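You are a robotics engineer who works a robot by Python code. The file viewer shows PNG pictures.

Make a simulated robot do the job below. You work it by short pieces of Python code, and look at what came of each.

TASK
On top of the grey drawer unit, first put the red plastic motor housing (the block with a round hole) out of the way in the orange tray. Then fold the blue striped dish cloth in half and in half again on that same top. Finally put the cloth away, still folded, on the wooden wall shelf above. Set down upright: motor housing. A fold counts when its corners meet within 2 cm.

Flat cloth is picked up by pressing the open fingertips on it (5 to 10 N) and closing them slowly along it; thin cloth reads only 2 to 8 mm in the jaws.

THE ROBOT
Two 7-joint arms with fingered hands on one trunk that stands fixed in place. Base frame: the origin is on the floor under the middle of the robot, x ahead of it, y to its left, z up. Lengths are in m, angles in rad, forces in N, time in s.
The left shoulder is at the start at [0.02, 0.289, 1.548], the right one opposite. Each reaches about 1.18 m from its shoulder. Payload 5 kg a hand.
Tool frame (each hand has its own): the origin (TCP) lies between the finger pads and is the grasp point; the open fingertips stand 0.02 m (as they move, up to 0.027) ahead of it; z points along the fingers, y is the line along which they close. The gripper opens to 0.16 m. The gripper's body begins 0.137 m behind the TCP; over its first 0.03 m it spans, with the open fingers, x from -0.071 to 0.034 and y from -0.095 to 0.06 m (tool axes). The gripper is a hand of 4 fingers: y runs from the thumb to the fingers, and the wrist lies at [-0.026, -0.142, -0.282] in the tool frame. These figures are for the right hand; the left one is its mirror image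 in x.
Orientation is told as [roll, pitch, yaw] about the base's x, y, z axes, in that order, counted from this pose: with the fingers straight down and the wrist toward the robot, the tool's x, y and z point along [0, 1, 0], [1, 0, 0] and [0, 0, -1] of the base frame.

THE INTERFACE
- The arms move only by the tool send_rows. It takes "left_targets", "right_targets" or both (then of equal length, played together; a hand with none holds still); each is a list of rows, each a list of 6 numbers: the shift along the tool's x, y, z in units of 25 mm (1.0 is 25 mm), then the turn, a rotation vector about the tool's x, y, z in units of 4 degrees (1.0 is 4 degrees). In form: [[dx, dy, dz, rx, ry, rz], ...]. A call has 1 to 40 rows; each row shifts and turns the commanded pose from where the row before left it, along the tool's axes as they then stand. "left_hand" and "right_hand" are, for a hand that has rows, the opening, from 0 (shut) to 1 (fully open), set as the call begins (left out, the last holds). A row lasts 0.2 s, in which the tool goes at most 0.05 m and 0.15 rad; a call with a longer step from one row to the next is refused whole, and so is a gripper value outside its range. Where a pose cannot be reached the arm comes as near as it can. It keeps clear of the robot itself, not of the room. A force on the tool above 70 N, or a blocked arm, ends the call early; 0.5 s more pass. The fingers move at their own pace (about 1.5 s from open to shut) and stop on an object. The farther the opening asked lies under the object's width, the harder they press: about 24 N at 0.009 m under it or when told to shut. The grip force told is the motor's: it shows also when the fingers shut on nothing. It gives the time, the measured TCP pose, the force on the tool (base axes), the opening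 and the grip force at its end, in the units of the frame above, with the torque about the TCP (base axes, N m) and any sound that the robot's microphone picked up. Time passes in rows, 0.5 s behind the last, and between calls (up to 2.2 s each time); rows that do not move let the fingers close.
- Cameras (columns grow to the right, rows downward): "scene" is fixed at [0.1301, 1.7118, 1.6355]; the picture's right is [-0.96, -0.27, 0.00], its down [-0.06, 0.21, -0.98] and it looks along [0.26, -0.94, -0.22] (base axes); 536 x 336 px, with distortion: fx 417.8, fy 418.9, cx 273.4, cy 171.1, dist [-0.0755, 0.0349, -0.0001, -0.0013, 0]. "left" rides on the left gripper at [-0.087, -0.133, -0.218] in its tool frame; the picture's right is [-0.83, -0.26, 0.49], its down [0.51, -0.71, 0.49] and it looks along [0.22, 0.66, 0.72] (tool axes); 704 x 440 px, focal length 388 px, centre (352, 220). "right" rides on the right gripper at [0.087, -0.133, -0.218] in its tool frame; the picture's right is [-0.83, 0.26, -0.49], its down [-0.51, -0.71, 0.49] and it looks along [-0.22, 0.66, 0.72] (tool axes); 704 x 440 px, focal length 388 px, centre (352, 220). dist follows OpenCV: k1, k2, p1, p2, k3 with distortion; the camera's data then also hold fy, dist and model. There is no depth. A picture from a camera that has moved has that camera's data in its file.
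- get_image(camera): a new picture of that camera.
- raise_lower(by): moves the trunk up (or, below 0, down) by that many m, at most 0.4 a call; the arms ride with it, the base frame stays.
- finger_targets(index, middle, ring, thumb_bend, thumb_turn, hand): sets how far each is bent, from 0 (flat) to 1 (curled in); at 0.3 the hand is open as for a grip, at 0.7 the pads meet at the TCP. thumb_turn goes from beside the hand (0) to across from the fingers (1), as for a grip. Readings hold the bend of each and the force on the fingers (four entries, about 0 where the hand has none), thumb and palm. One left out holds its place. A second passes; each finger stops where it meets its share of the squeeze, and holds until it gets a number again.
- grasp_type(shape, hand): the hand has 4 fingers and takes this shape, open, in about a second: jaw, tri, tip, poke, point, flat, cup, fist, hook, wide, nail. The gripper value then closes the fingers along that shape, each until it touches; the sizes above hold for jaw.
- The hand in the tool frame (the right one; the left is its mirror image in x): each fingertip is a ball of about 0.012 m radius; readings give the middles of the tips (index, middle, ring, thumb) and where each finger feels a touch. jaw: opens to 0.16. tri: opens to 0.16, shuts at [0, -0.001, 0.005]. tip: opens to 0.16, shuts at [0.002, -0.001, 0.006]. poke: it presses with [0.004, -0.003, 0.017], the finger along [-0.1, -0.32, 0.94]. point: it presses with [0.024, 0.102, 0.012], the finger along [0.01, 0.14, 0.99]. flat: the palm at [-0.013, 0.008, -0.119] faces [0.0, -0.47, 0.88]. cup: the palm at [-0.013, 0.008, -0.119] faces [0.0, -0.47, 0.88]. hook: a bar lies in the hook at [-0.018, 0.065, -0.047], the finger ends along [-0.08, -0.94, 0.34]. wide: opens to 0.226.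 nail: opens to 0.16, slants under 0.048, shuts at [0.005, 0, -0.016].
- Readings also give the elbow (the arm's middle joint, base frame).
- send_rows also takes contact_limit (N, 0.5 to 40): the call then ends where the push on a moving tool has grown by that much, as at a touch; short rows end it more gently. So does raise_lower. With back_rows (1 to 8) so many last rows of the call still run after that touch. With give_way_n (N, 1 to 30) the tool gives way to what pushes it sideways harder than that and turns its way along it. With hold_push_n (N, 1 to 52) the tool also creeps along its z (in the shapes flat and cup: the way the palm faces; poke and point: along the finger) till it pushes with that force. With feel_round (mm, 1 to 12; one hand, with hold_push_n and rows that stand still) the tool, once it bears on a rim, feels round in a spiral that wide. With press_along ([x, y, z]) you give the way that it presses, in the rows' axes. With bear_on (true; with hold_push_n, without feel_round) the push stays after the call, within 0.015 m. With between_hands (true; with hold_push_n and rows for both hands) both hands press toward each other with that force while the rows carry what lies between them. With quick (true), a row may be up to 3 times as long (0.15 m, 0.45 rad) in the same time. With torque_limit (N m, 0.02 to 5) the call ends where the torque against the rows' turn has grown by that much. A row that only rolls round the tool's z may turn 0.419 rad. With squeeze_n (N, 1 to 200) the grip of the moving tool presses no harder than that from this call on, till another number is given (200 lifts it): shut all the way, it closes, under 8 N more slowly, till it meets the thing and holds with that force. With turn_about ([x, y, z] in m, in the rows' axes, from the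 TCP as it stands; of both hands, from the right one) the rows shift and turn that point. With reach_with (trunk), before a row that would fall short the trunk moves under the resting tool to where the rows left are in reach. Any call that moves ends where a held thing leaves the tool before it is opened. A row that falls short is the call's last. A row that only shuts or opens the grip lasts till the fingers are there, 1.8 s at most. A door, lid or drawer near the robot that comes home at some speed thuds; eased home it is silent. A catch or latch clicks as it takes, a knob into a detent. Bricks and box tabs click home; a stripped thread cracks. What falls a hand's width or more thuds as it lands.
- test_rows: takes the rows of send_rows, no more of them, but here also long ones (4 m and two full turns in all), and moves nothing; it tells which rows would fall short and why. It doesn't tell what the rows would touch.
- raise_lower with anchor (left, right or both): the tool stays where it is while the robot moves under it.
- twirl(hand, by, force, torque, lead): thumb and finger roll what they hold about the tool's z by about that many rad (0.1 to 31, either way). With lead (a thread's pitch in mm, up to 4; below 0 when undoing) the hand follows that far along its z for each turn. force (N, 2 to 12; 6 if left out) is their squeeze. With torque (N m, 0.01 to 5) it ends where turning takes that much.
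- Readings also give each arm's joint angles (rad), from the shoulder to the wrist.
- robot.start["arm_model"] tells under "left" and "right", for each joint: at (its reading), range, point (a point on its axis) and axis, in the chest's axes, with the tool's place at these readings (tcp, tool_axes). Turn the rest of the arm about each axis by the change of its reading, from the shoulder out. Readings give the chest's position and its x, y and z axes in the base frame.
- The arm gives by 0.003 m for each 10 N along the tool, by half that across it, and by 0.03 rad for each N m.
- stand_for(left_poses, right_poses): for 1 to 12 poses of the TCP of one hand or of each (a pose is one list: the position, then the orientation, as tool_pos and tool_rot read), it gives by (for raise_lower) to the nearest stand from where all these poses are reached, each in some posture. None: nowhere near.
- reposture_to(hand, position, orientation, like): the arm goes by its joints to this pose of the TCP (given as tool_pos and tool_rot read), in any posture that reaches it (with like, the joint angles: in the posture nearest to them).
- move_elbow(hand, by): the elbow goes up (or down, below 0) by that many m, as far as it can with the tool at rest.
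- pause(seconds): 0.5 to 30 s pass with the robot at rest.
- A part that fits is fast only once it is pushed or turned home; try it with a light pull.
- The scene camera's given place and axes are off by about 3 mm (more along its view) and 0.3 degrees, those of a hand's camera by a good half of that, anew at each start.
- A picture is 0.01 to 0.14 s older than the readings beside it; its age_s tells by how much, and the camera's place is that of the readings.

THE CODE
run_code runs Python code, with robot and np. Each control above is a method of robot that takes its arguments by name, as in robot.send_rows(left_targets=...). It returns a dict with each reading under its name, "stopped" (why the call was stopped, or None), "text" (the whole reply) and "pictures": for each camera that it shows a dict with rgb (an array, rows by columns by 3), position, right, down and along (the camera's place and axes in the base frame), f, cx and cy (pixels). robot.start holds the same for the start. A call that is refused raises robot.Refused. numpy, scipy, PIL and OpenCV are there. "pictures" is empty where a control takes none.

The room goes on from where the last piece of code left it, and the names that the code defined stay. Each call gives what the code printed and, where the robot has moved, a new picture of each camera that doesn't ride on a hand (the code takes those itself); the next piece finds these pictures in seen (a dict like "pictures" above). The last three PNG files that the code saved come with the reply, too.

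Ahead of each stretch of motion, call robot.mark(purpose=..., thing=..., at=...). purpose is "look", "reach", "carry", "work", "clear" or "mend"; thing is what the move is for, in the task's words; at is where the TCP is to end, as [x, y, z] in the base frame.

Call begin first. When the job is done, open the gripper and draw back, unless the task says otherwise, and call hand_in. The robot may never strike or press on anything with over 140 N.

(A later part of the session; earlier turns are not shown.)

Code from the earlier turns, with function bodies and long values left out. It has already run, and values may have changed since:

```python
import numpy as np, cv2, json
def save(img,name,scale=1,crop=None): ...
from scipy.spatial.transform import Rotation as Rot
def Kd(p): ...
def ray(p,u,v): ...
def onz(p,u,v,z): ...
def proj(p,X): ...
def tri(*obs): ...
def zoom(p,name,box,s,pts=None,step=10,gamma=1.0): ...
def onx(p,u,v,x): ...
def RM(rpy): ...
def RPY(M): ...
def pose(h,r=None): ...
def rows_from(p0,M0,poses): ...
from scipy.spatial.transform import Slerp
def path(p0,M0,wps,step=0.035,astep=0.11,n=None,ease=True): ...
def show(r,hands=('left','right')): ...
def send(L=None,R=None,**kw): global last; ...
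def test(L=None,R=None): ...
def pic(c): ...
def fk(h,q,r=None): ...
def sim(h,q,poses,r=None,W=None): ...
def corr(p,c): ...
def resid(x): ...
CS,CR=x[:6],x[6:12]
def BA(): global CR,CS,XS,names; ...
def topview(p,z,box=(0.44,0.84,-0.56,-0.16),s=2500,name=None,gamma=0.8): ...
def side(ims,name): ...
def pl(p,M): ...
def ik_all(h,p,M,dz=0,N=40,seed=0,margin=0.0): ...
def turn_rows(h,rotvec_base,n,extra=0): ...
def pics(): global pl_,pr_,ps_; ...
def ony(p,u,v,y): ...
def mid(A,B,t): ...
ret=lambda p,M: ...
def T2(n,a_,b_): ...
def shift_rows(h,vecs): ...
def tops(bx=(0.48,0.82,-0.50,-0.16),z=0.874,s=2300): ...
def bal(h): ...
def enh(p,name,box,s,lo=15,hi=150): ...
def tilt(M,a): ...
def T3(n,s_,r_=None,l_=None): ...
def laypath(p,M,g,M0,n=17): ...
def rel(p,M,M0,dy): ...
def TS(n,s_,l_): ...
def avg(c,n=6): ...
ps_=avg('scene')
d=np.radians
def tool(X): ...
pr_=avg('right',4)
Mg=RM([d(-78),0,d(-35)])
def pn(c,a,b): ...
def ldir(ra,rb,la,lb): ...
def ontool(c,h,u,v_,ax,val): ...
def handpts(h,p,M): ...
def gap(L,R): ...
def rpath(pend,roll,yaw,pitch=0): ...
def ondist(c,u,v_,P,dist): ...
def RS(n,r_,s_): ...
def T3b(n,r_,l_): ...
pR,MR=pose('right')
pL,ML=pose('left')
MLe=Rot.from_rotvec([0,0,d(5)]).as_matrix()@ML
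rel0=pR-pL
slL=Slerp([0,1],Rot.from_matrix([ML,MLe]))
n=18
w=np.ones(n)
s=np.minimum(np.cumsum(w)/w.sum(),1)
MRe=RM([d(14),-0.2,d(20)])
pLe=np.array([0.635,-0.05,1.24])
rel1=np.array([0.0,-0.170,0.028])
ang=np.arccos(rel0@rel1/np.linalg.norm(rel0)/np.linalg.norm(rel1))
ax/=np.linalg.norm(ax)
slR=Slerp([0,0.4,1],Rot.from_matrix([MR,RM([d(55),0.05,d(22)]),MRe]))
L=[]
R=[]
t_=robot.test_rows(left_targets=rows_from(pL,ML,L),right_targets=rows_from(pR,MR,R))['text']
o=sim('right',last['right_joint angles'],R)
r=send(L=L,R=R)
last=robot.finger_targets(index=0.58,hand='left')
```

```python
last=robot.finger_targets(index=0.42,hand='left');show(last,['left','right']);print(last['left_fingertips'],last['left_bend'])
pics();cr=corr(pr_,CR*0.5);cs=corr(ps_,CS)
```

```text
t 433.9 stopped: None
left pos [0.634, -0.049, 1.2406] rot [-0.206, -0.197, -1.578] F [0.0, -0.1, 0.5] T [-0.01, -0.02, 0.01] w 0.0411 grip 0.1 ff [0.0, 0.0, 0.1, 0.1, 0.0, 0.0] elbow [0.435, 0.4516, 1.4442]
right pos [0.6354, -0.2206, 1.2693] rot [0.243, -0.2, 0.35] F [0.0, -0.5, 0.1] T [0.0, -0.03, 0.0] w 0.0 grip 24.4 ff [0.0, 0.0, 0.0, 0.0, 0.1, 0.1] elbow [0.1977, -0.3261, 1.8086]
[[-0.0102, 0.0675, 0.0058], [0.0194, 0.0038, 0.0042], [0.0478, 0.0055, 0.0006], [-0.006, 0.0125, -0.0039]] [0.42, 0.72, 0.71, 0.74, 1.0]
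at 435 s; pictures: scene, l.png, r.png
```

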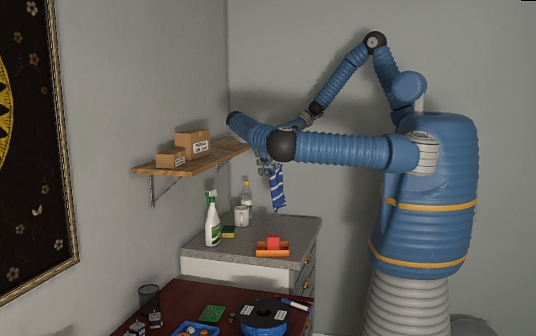

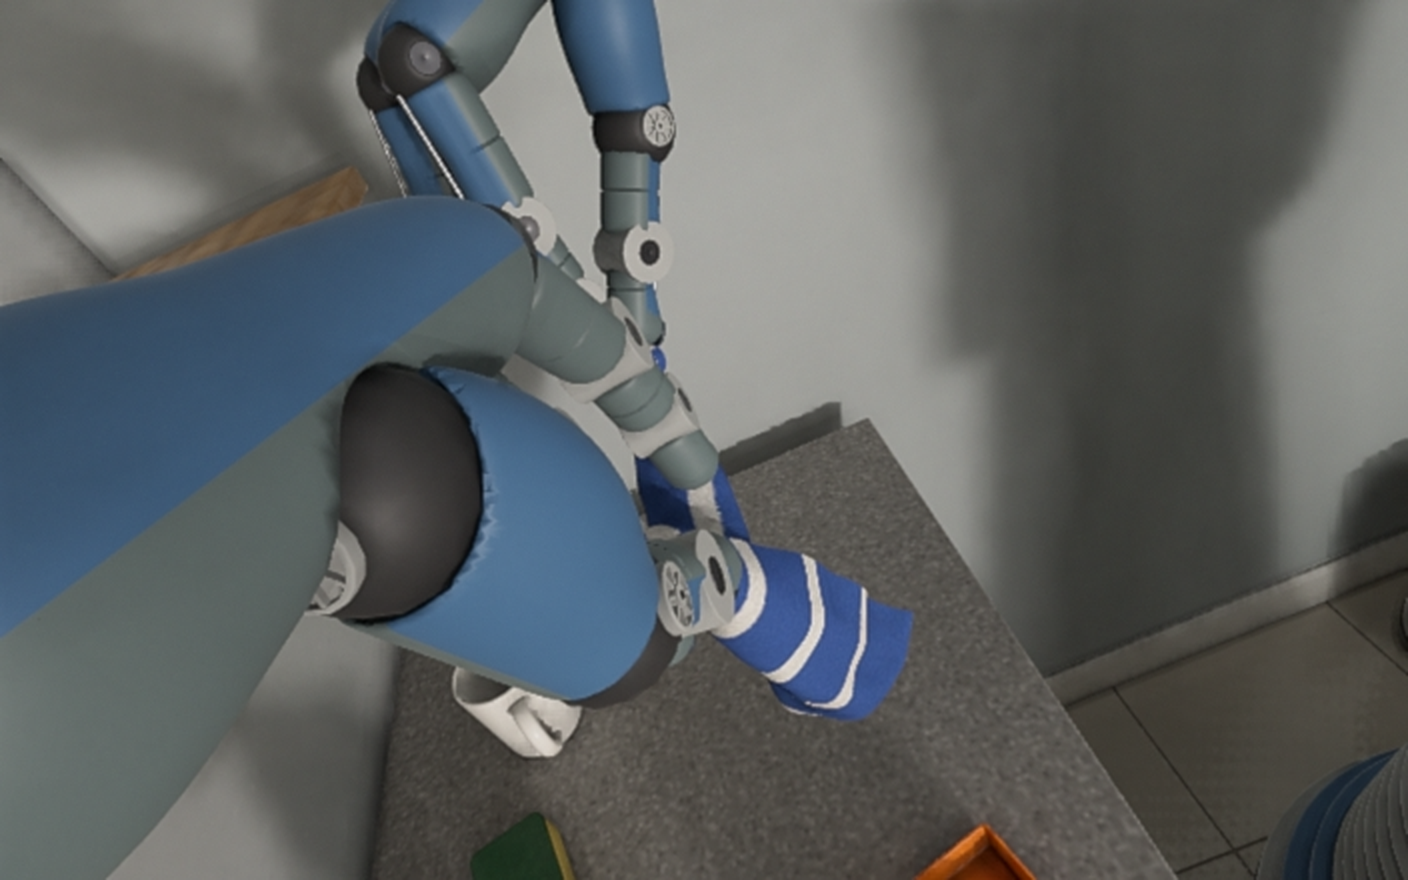

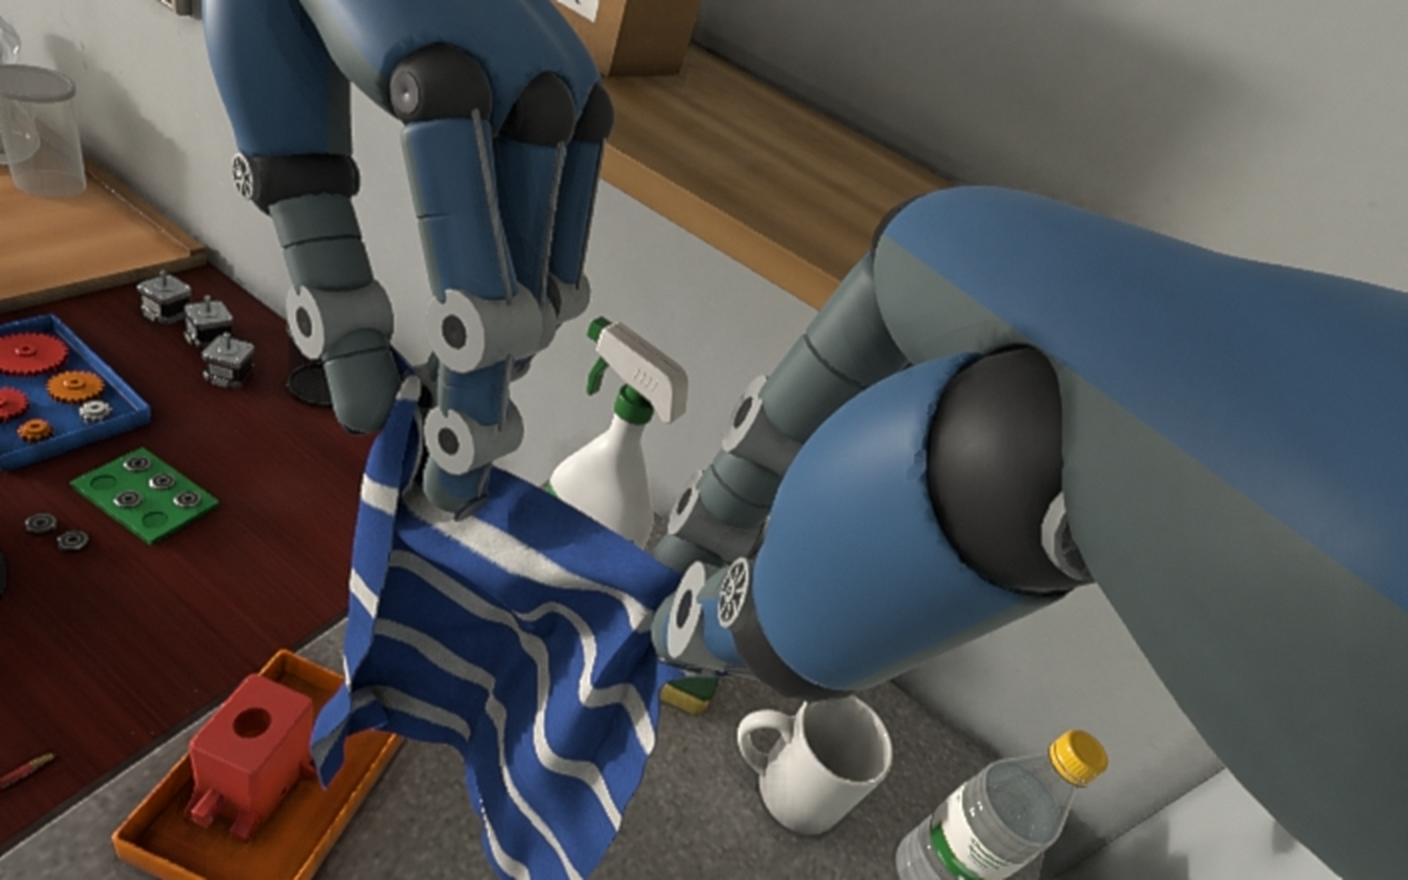

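```python
pL,ML=pose('left');pR,MR=pose('right')
sl=Slerp([0,1],Rot.from_matrix([ML,Mg]))
L=[(pL+np.array([0,-0.002,-0.002]),ML),(pL+np.array([0,-0.004,-0.004]),ML),(pL+np.array([0,-0.004,-0.002]),ML),(pL+np.array([0,0.0,0.004]),ML)]
L+=path(L[-1][0],ML,[((0.635,-0.015,1.25),sl(0.1).as_matrix()),((0.645,-0.02,1.18),sl(0.55).as_matrix()),((0.675,-0.085,1.105),Mg)],astep=0.12)
t_=robot.test_rows(left_targets=rows_from(pL,ML,L))['text'];print(t_[:300]);print(len(L),min(gap(L,[(pR,MR)]*len(L))))
o=sim('left',last['left_joint angles'],L)
for k in range(3,len(L),2):
    P=handpts('left',*L[k]);m=(P[:,2]>1.24)&(P[:,2]<1.47)
    print(L[k][0].round(3),o[k][0].round(2),o[k][1].round(3),'minz',P[:,2].min().round(3),'maxx',P[:,0].max().round(3),'maxx shelf',P[m,0].max().round(3) if m.any() else None)
```

```text
every row is in reach
left fingertips at the last pose, as now bent (base frame): [[0.726, -0.131, 1.114], [0.678, -0.088, 1.086], [0.684, -0.081, 1.059], [0.687, -0.091, 1.112]]
18 0.071
[ 0.634 -0.049  1.245] [ 1.66  0.43  1.61  1.33 -0.8  -1.14 -0.75] [0.439 0.446 1.441] minz 1.223 maxx 0.773 maxx shelf 0.754
[ 0.635 -0.016  1.25 ] [ 1.64  0.49  1.62  1.33 -0.74 -1.17 -0.71] [0.429 0.472 1.431] minz 1.219 maxx 0.787 maxx shelf 0.78
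[ 0.637 -0.016  1.237] [ 1.57  0.51  1.62  1.29 -0.66 -1.13 -0.62] [0.427 0.481 1.404] minz 1.191 maxx 0.805 maxx shelf 0.805
[ 0.641 -0.018  1.205] [ 1.48  0.53  1.62  1.27 -0.58 -1.08 -0.55] [0.421 0.489 1.367] minz 1.147 maxx 0.812 maxx shelf 0.812
[ 0.646 -0.021  1.175] [ 1.39  0.55  1.63  1.25 -0.5  -1.02 -0.48] [0.413 0.496 1.331] minz 1.107 maxx 0.809 maxx shelf 0.808
[ 0.655 -0.037  1.148] [ 1.3   0.54  1.63  1.23 -0.42 -0.94 -0.41] [0.407 0.493 1.297] minz 1.073 maxx 0.814 maxx shelf 0.771
[ 0.667 -0.066  1.12 ] [ 1.22  0.51  1.64  1.21 -0.34 -0.84 -0.33] [0.403 0.479 1.262] minz 1.042 maxx 0.814 maxx shelf 0.686
[ 0.675 -0.085  1.105] [ 1.17  0.48  1.65  1.19 -0.3  -0.78 -0.29] [0.4   0.469 1.242] minz 1.027 maxx 0.812 maxx shelf 0.676
at 438 s; pictures: scene
```

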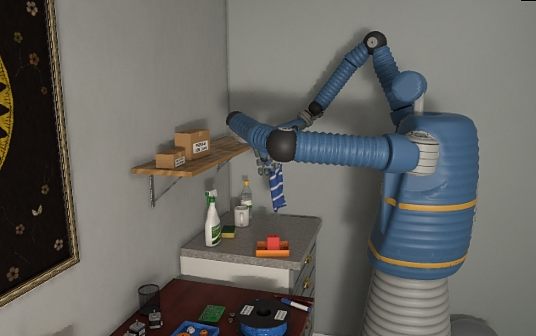

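```python
L=[(pL+np.array([0,-0.002,-0.002]),ML),(pL+np.array([0,-0.004,-0.004]),ML),(pL+np.array([0,-0.004,-0.002]),ML),(pL+np.array([0,0.0,0.004]),ML)]
L+=path(L[-1][0],ML,[((0.615,-0.015,1.25),RM([d(-14),-0.17,d(-78)])),((0.605,-0.02,1.18),RM([d(-45),-0.08,d(-48)])),((0.665,-0.085,1.105),Mg)],astep=0.12)
t_=robot.test_rows(left_targets=rows_from(pL,ML,L))['text'];print(t_[:100]);print(len(L),min(gap(L,[(pR,MR)]*len(L))))
o=sim('left',last['left_joint angles'],L)
A=np.vstack([handpts('left',*a) for a in L]);m=(A[:,2]>1.24)&(A[:,2]<1.47);print(A[m,0].max(),A[:,0].max(),A[:,2].min(),o[-1])
assert 'every row is in reach' in t_ and A[m,0].max()<0.775
robot.mark(purpose='mend',thing='blue striped dish cloth',at=[0.665,-0.085,1.105])
r=send(L=L,left_hand=0.35);print(r['stopped'],r['left_joint angles'],r['left_shape'],r['left_fingertips'])
pics();cr=corr(pr_,CR*0.5);cs=corr(ps_,CS)
zoom(ps_,'s.png',(220,100,340,230),7)
```

```text
every row is in reach
left fingertips at the last pose, as now bent (base frame): [[0.716, -0.131, 1
19 0.071
0.7732720966378123 0.8022353205005281 1.0267481919412955 (array([ 1.1422,  0.5005,  1.685 ,  1.2356, -0.3503, -0.7635, -0.2575]), array([0.3933, 0.4762, 1.2348]))
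t 445.7 stopped: None
left pos [0.6637, -0.0846, 1.1066] rot [-1.361, 0.001, -0.61] F [0.3, -0.1, 0.1] T [-0.01, -0.01, -0.01] w 0.0575 grip 0.1 ff [0.0, 0.0, 0.0, 0.1, 0.0, 0.0] elbow [0.3923, 0.4853, 1.2398]
  > left joints allow a turn about the tool's z of: [0.873, -2.094]
None [1.143, 0.529, 1.688, 1.292, -0.358, -0.737, -0.248] jaw [[-0.0111, 0.0405, 0.006], [0.0187, 0.0392, 0.0061], [0.0481, 0.0411, -0.0006], [0.0006, -0.0424, 0.0054]]
at 447 s; pictures: scene, l.png, r.png, s.png
```

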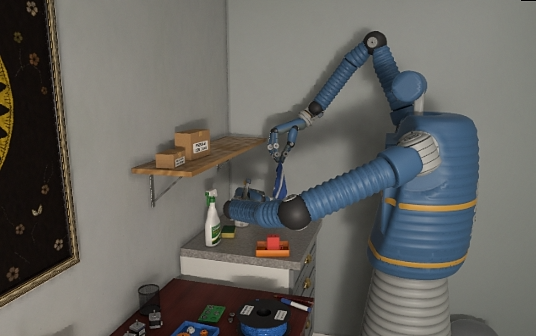

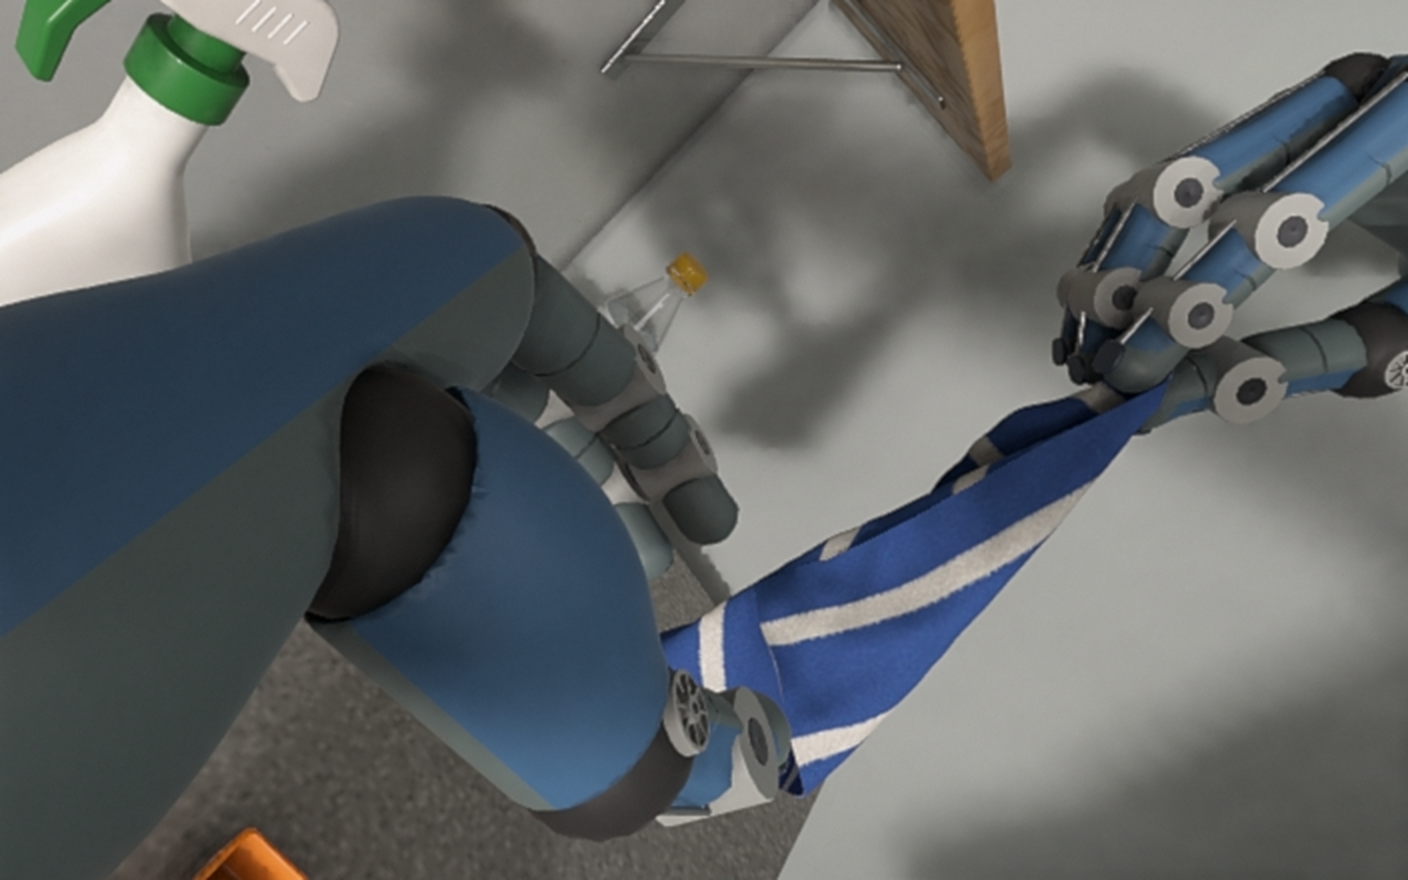

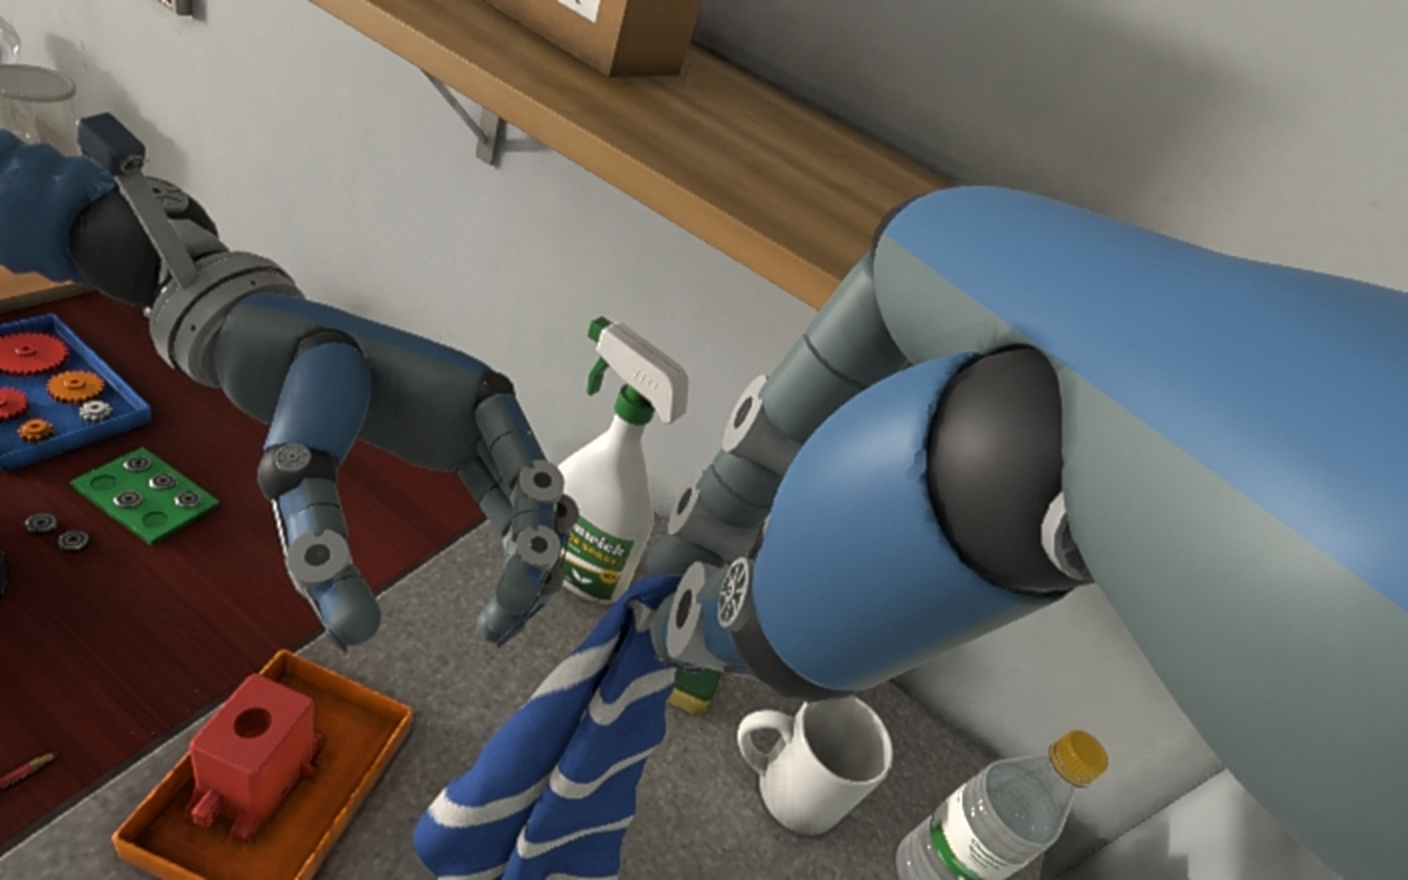

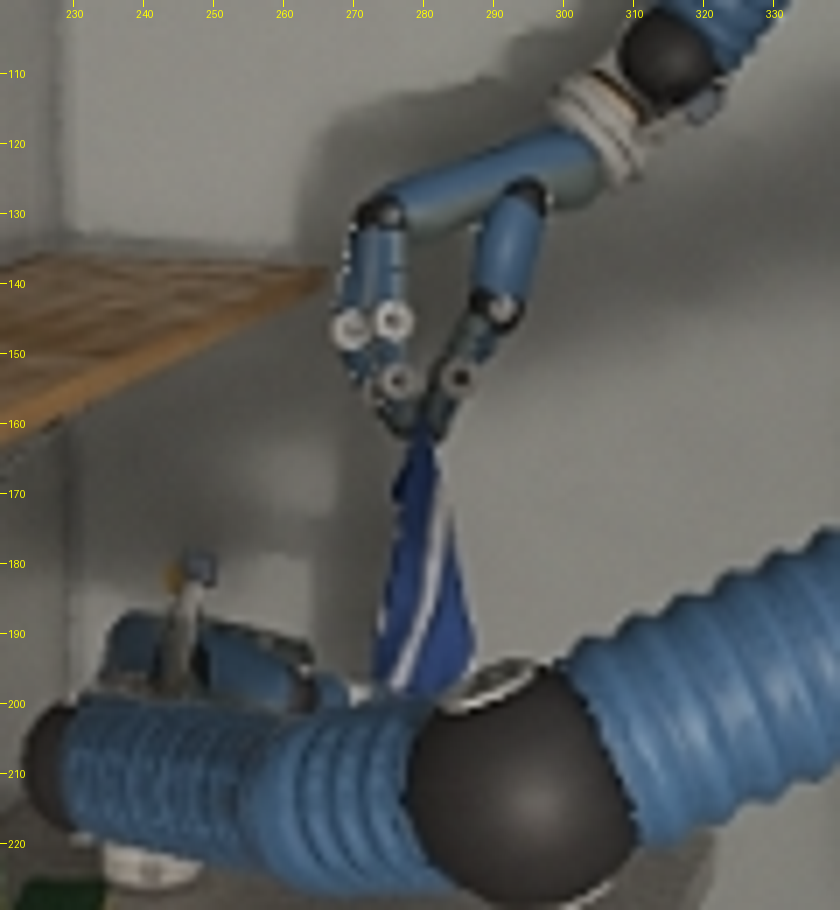

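```python
la=avg('left',5);pl_=la;pr_=pic('right');cr=corr(pr_,CR*0.5)
zoom(la,'a.png',(320,170,600,410),5,gamma=0.55)
zoom(pr_,'b.png',(190,270,370,440),6,gamma=0.55)
pL,ML=pose('left');pR,MR=pose('right')
print(ondist(la,376,296,pR,0.222),ondist(la,382,316,pR,0.222),ondist(la,397,374,pR,0.235))
```

```text
(array([ 0.659, -0.037,  1.147]), array([ 0.652, -0.243,  1.049])) (array([ 0.649, -0.039,  1.142]), array([ 0.632, -0.229,  1.048])) (array([ 0.623, -0.028,  1.136]), array([ 0.582, -0.194,  1.042]))
at 452 s; pictures: a.png, b.png
```

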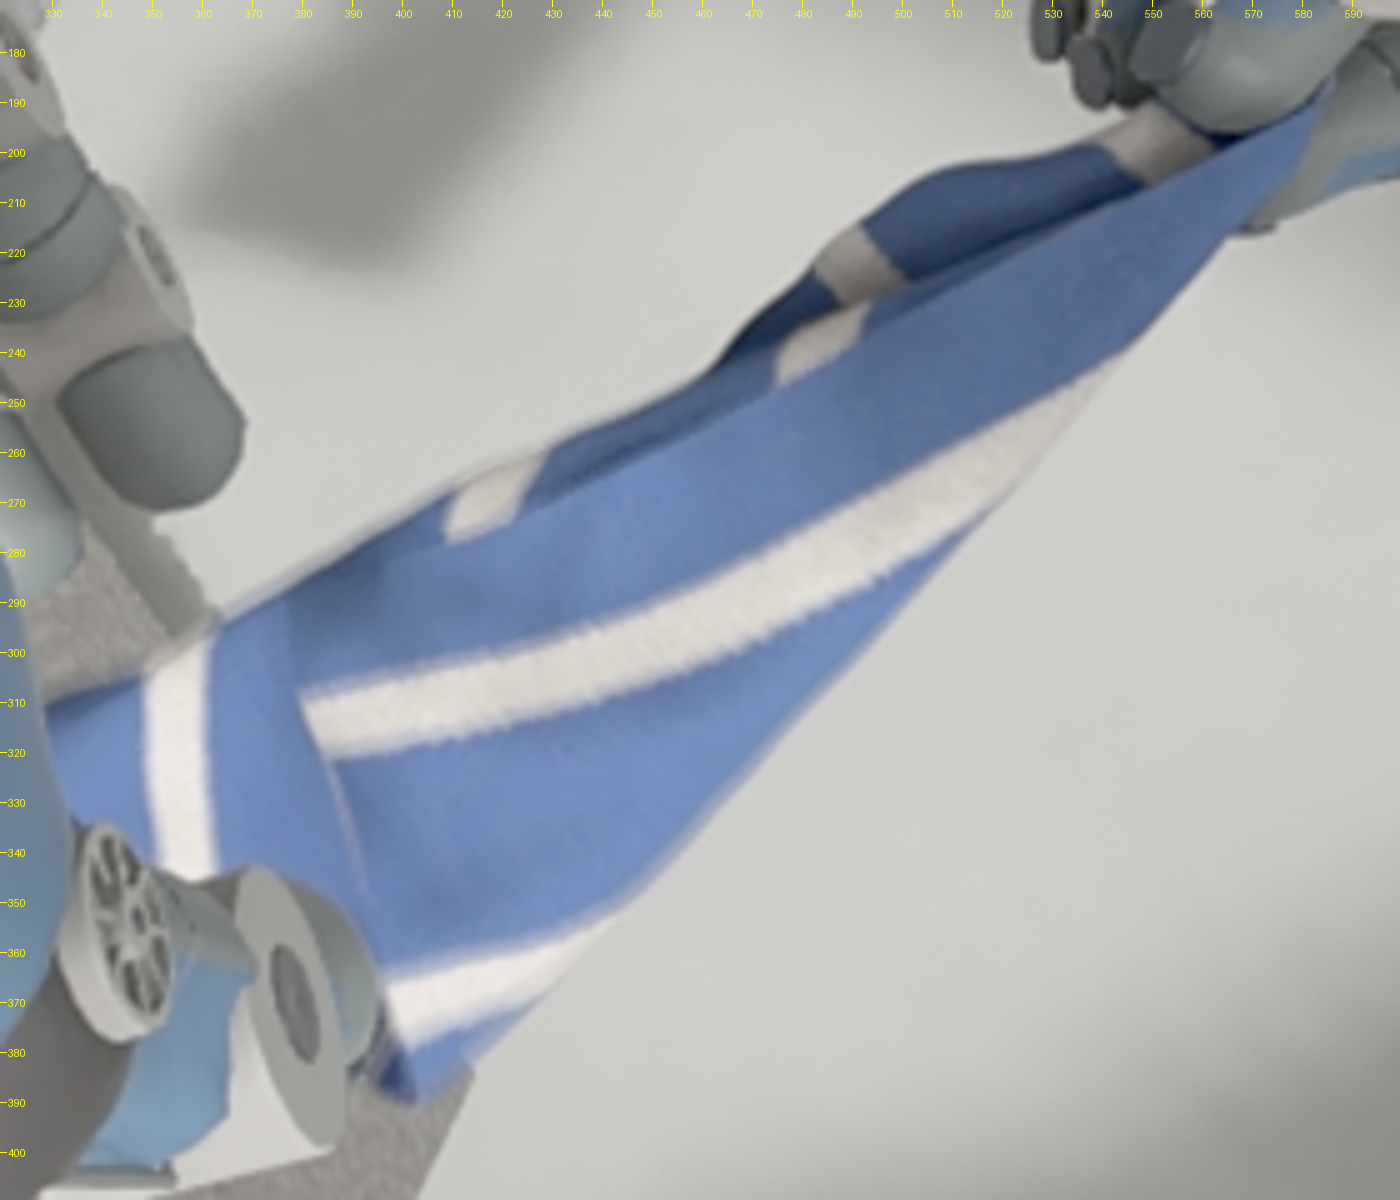

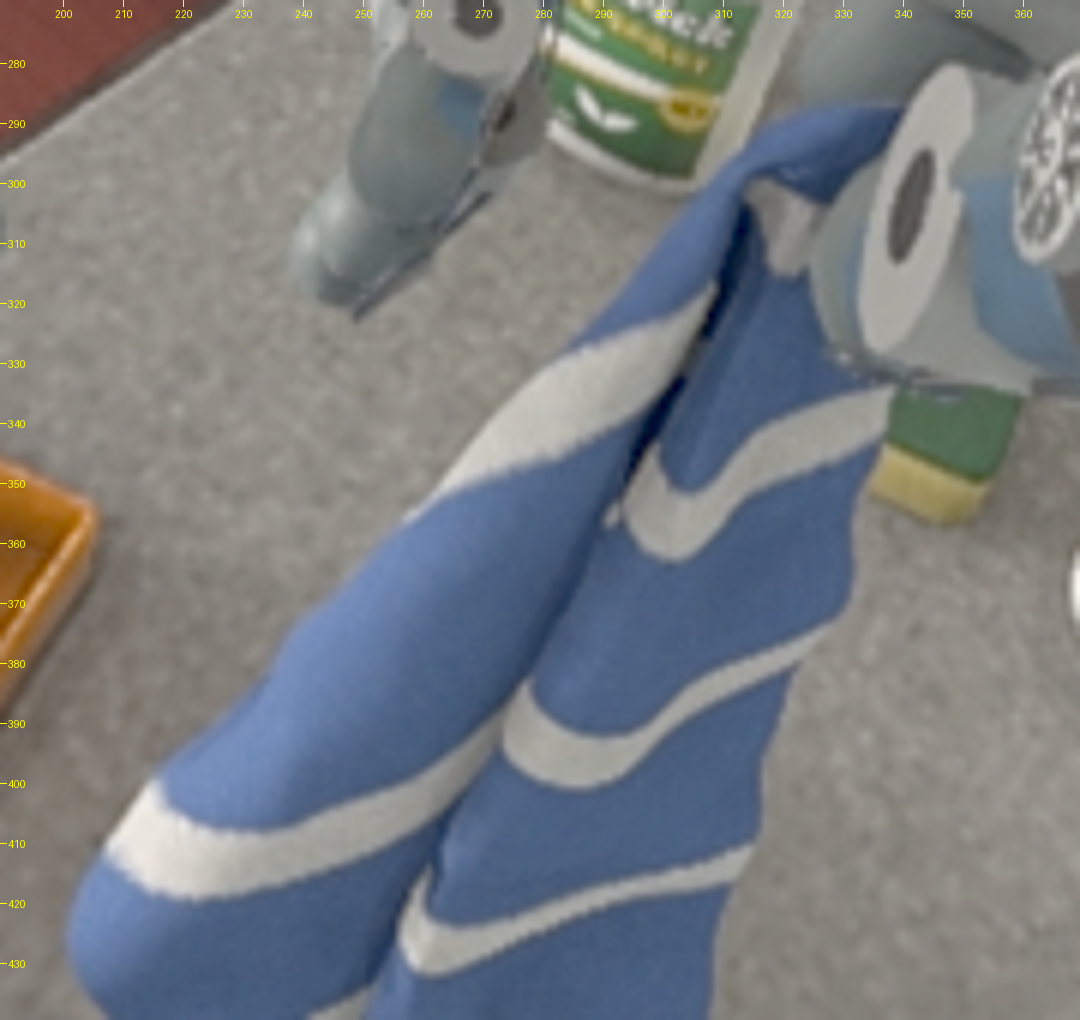

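```python
la0=la;pR0,MR0=pR.copy(),MR.copy()
MRe=Rot.from_rotvec([0,0,d(80)]).as_matrix()@MR
n=18
R=path(pR,MR,[((0.61,-0.235,1.30),MRe)],n=n)
Mg2=RM([d(-78),0,d(-25)])
L=path(pL,ML,[((0.655,-0.10,1.085),Mg2)],n=n)
t_=robot.test_rows(left_targets=rows_from(pL,ML,L),right_targets=rows_from(pR,MR,R))['text'];print(t_[:100],min(gap(L,R)))
o=sim('right',last['right_joint angles'],R);print(o[-1],min(e[1] for q,e in o))
A=np.vstack([handpts('right',*a) for a in R]);m=(A[:,2]>1.26)&(A[:,2]<1.38);print(A[m,0].max(),A[:,1].min(),sim('left',last['left_joint angles'],L)[-1])
assert 'every row is in reach' in t_ and A[m,0].max()<0.775 and A[:,1].min()>-0.54
robot.mark(purpose='mend',thing='blue striped dish cloth',at=[0.61,-0.235,1.30])
r=send(L=L,R=R);print(r['stopped'])
pics();cr=corr(pr_,CR*0.5);cs=corr(ps_,CS)
zoom(ps_,'s.png',(220,100,340,230),7)
```

```text
every row is in reach
left fingertips at the last pose, as now bent (base frame): [[0.689, -0.125, 1 0.161
(array([ 2.3582,  0.1554, -0.0695,  1.2503, -2.4952,  1.6416,  1.1719]), array([ 0.3557, -0.3569,  1.6907])) -0.3672067727887945
0.7393077719469693 -0.49924617653966397 (array([ 1.0677,  0.5748,  1.6916,  1.4466, -0.3661, -0.4562, -0.2505]), array([0.3667, 0.5064, 1.2147]))
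t 459.9 stopped: None
left pos [0.657, -0.1002, 1.0834] rot [-1.362, 0.0, -0.435] F [0.0, -0.2, -1.0] T [-0.03, -0.01, -0.01] w 0.0575 grip 0.0 ff [0.1, 0.0, 0.0, 0.0, 0.1, 0.0] elbow [0.3615, 0.5138, 1.2163]
right pos [0.6106, -0.2352, 1.2985] rot [0.243, -0.197, 1.748] F [0.2, 0.2, -0.4] T [0.01, 0.03, -0.01] w 0.0 grip 24.4 ff [0.0, 0.0, 0.0, 0.1, 0.0, 0.0] elbow [0.3476, -0.3519, 1.7035]
  > left joints allow a turn about the tool's z of: [1.222, -2.443]
  > right joints allow a turn about the tool's z of: [2.094, -0.698]
None
at 462 s; pictures: scene, l.png, r.png, s.png
```

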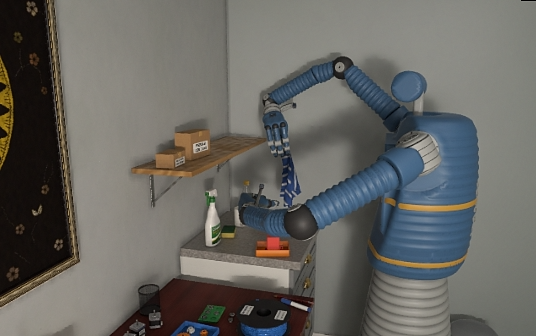

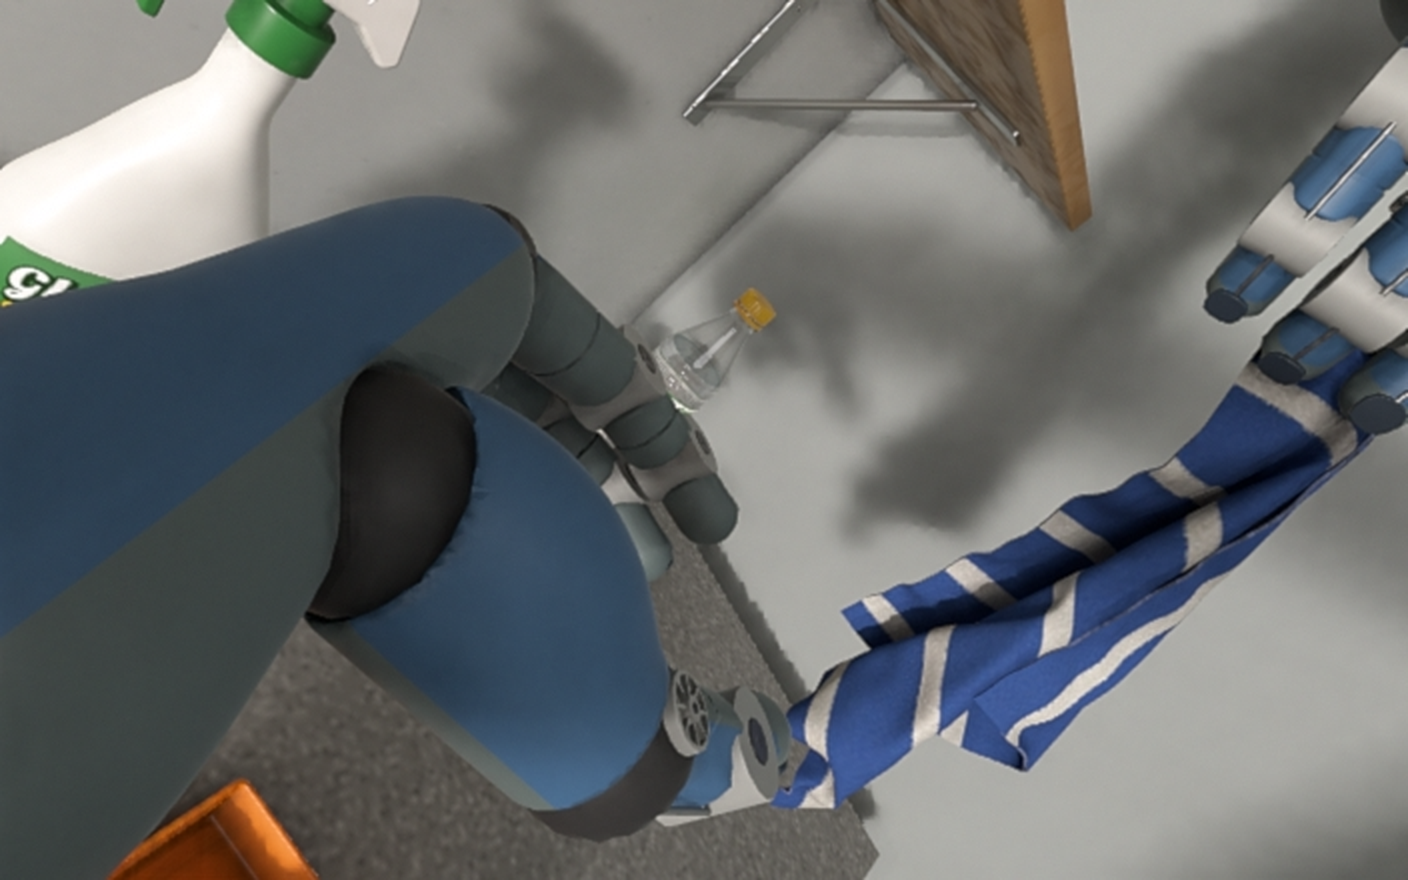

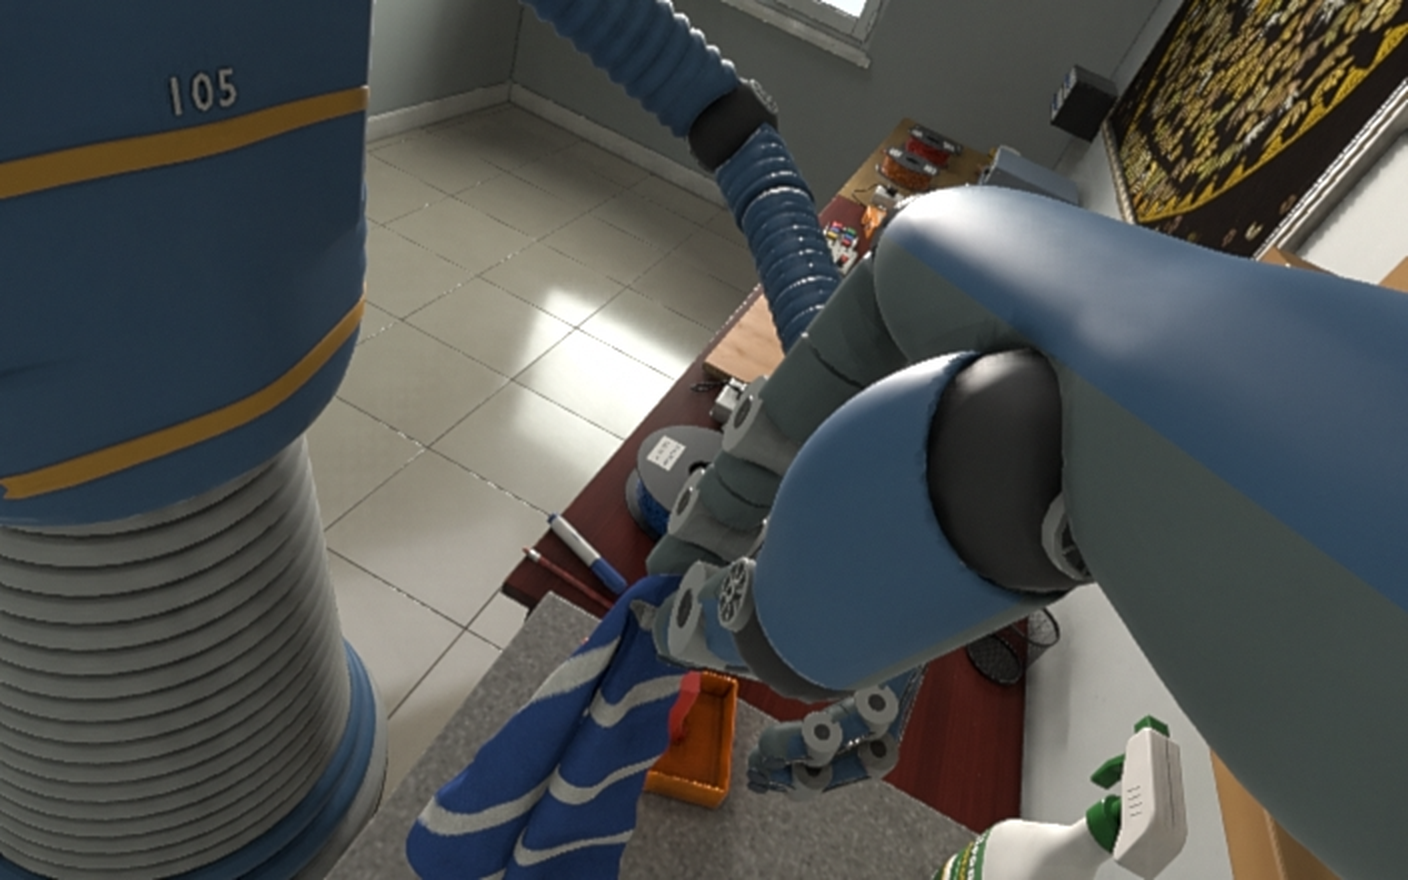

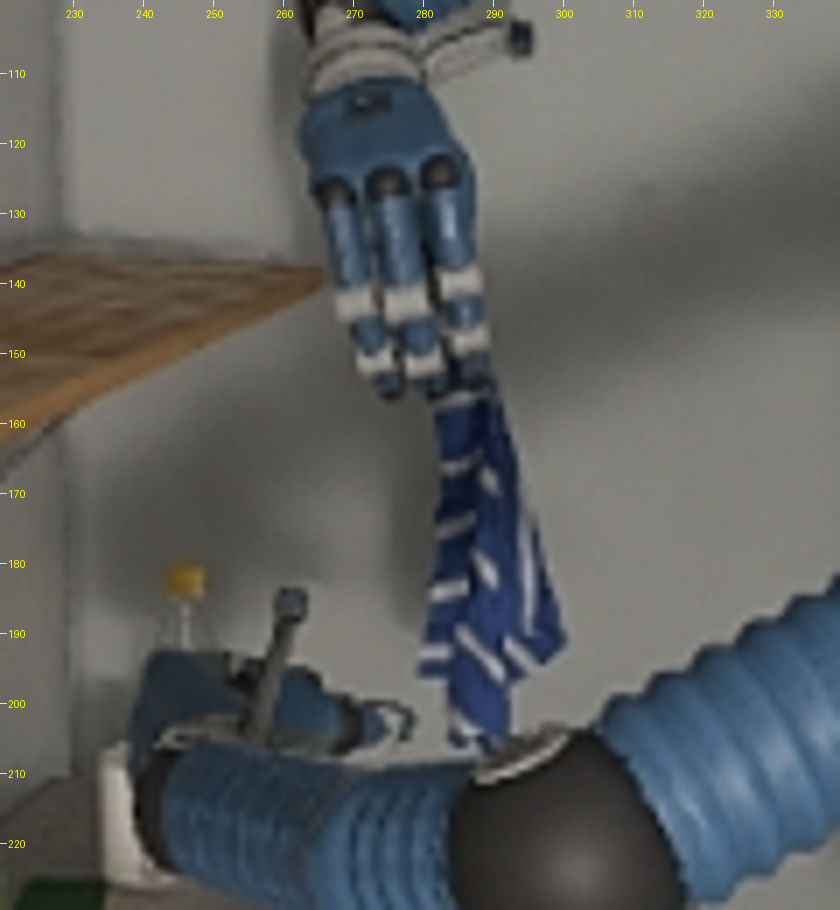

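```python
la=avg('left',5);pL,ML=pose('left');pR,MR=pose('right')
zoom(la,'a.png',(380,230,640,415),5,gamma=0.55)
def moved(c,p0,M0,p1,M1):
    Rr=M1@M0.T;q=dict(c);q['position']=p1+Rr@(np.array(c['position'])-p0)
    for k in ('right','down','along'):q[k]=Rr@np.array(c[k])
    return q
l0=moved(la0,pR0,MR0,pR,MR)
def LL(n,a_,b_):
    X,e=tri((l0,*a_),(la,*b_));print(n,X.round(4),e,'d',np.linalg.norm(X-pR).round(3),'tool',(ML.T@(X-pL)).round(3),'scene',proj(cs,X).round(1));return X
LL('C1',(377,288),(486,351));LL('s1 bottom',(382,315),(508,367));LL('s2 bottom',(397,372),(512,384));LL('pleat s4 ridge',(355,300),(470,316));LL('pleat s3 ridge',(420,264),(533,290))
```

```text
C1 [ 0.5756 -0.2047  1.1125] [0.0008, 0.0008] d 0.192 tool [-0.055 -0.03   0.12 ] scene [[290.  190.7]]
s1 bottom [ 0.5531 -0.2226  1.1128] [0.0018, 0.0018] d 0.195 tool [-0.061 -0.043  0.145] scene [[295.3 190.1]]
s2 bottom [ 0.5325 -0.263   1.0976] [0.0005, 0.0005] d 0.217 tool [-0.055 -0.044  0.193] scene [[301.1 191.3]]
pleat s4 ridge [ 0.5964 -0.2094  1.0978] [0.0195, 0.0195] d 0.203 tool [-0.04  -0.009  0.119] scene [[286.  193.1]]
pleat s3 ridge [ 0.5941 -0.2144  1.1626] [0.0082, 0.0082] d 0.138 tool [-0.104 -0.009  0.111] scene [[286.9 180. ]]
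at 466 s; pictures: a.png
```

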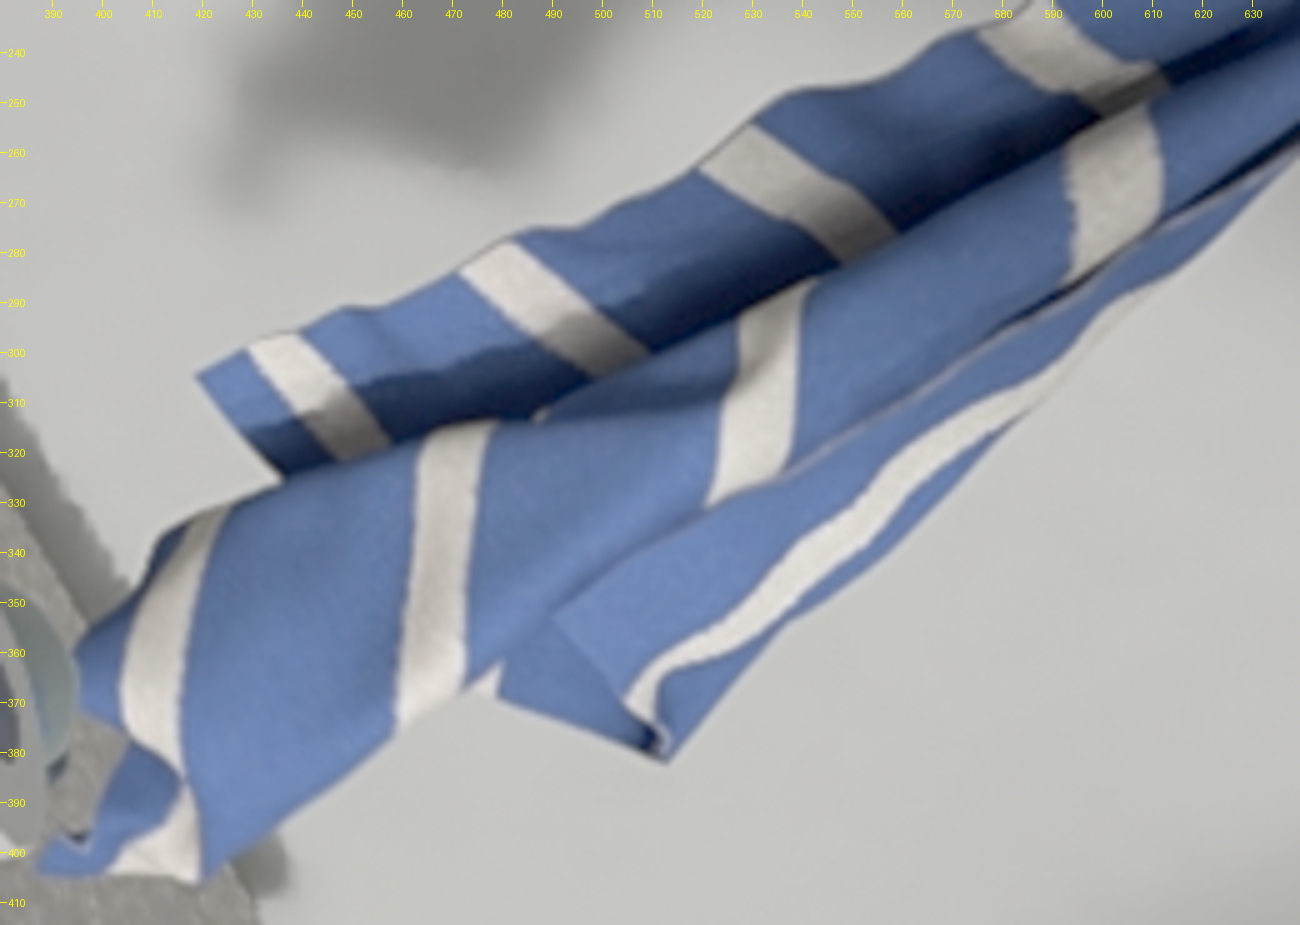

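```python
def match(c1,pts1,c0,poly0):
    poly0=np.array(poly0,float);P=np.vstack([np.linspace(poly0[i],poly0[i+1],40) for i in range(len(poly0)-1)])
    for q in pts1:
        best=min((tri((c0,*p),(c1,*q)) for p in P),key=lambda t:t[1][0])
        print(q,best[0].round(3),best[1],(ML.T@(best[0]-pL)).round(3))
print('s4');match(la,[(470,318),(468,335),(466,355),(465,371)],l0,[(356,298),(354,315),(355,330),(358,346),(362,365)])
print('s3');match(la,[(534,292),(532,310),(529,326)],l0,[(425,262),(419,267),(415,277),(412,295),(410,320)])
print('edge');match(la,[(490,352),(506,338),(530,326),(560,309),(600,283)],l0,[(377,288),(410,278),(440,264),(480,246),(520,223),(560,202)])
print('s1');match(la,[(507,370),(515,360),(540,342),(565,320),(590,303)],l0,[(382,315),(410,311),(440,303),(480,286),(520,262),(540,243)])
la2=pic('left');zoom(la2,'a.png',(440,290,560,400),10,gamma=0.6,step=5)
```

```text
s4
(470, 318) [ 0.596 -0.208  1.099] [0.0179, 0.0179] [-0.04  -0.01   0.118]
(468, 335) [ 0.588 -0.206  1.095] [0.0113, 0.0113] [-0.038 -0.018  0.12 ]
(466, 355) [ 0.579 -0.203  1.092] [0.0038, 0.0038] [-0.035 -0.028  0.121]
(465, 371) [ 0.57  -0.207  1.086] [0.0, 0.0] [-0.03  -0.035  0.13 ]
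s3
(534, 292) [ 0.593 -0.215  1.165] [0.0054, 0.0054] [-0.107 -0.009  0.111]
(532, 310) [ 0.584 -0.213  1.161] [0.0, 0.0] [-0.103 -0.019  0.114]
(529, 326) [ 0.574 -0.216  1.151] [0.0, 0.0] [-0.095 -0.026  0.122]
edge
(490, 352) [ 0.573 -0.204  1.114] [0.0001, 0.0001] [-0.057 -0.032  0.121]
(506, 338) [ 0.576 -0.21   1.13 ] [0.0001, 0.0001] [-0.074 -0.027  0.122]
(530, 326) [ 0.574 -0.216  1.151] [0.0, 0.0] [-0.095 -0.027  0.123]
(560, 309) [ 0.574 -0.22   1.177] [0.0002, 0.0002] [-0.122 -0.025  0.121]
(600, 283) [ 0.575 -0.227  1.213] [0.0, 0.0] [-0.158 -0.021  0.119]
s1
(507, 370) [ 0.552 -0.222  1.112] [0.0001, 0.0001] [-0.06  -0.043  0.146]
(515, 360) [ 0.555 -0.228  1.122] [0.0001, 0.0001] [-0.07  -0.038  0.148]
(540, 342) [ 0.556 -0.238  1.146] [0.0001, 0.0001] [-0.096 -0.033  0.151]
(565, 320) [ 0.561 -0.246  1.173] [0.0002, 0.0002] [-0.123 -0.026  0.151]
(590, 303) [ 0.562 -0.25   1.197] [0.0002, 0.0002] [-0.147 -0.023  0.149]
at 469 s; pictures: a.png
```

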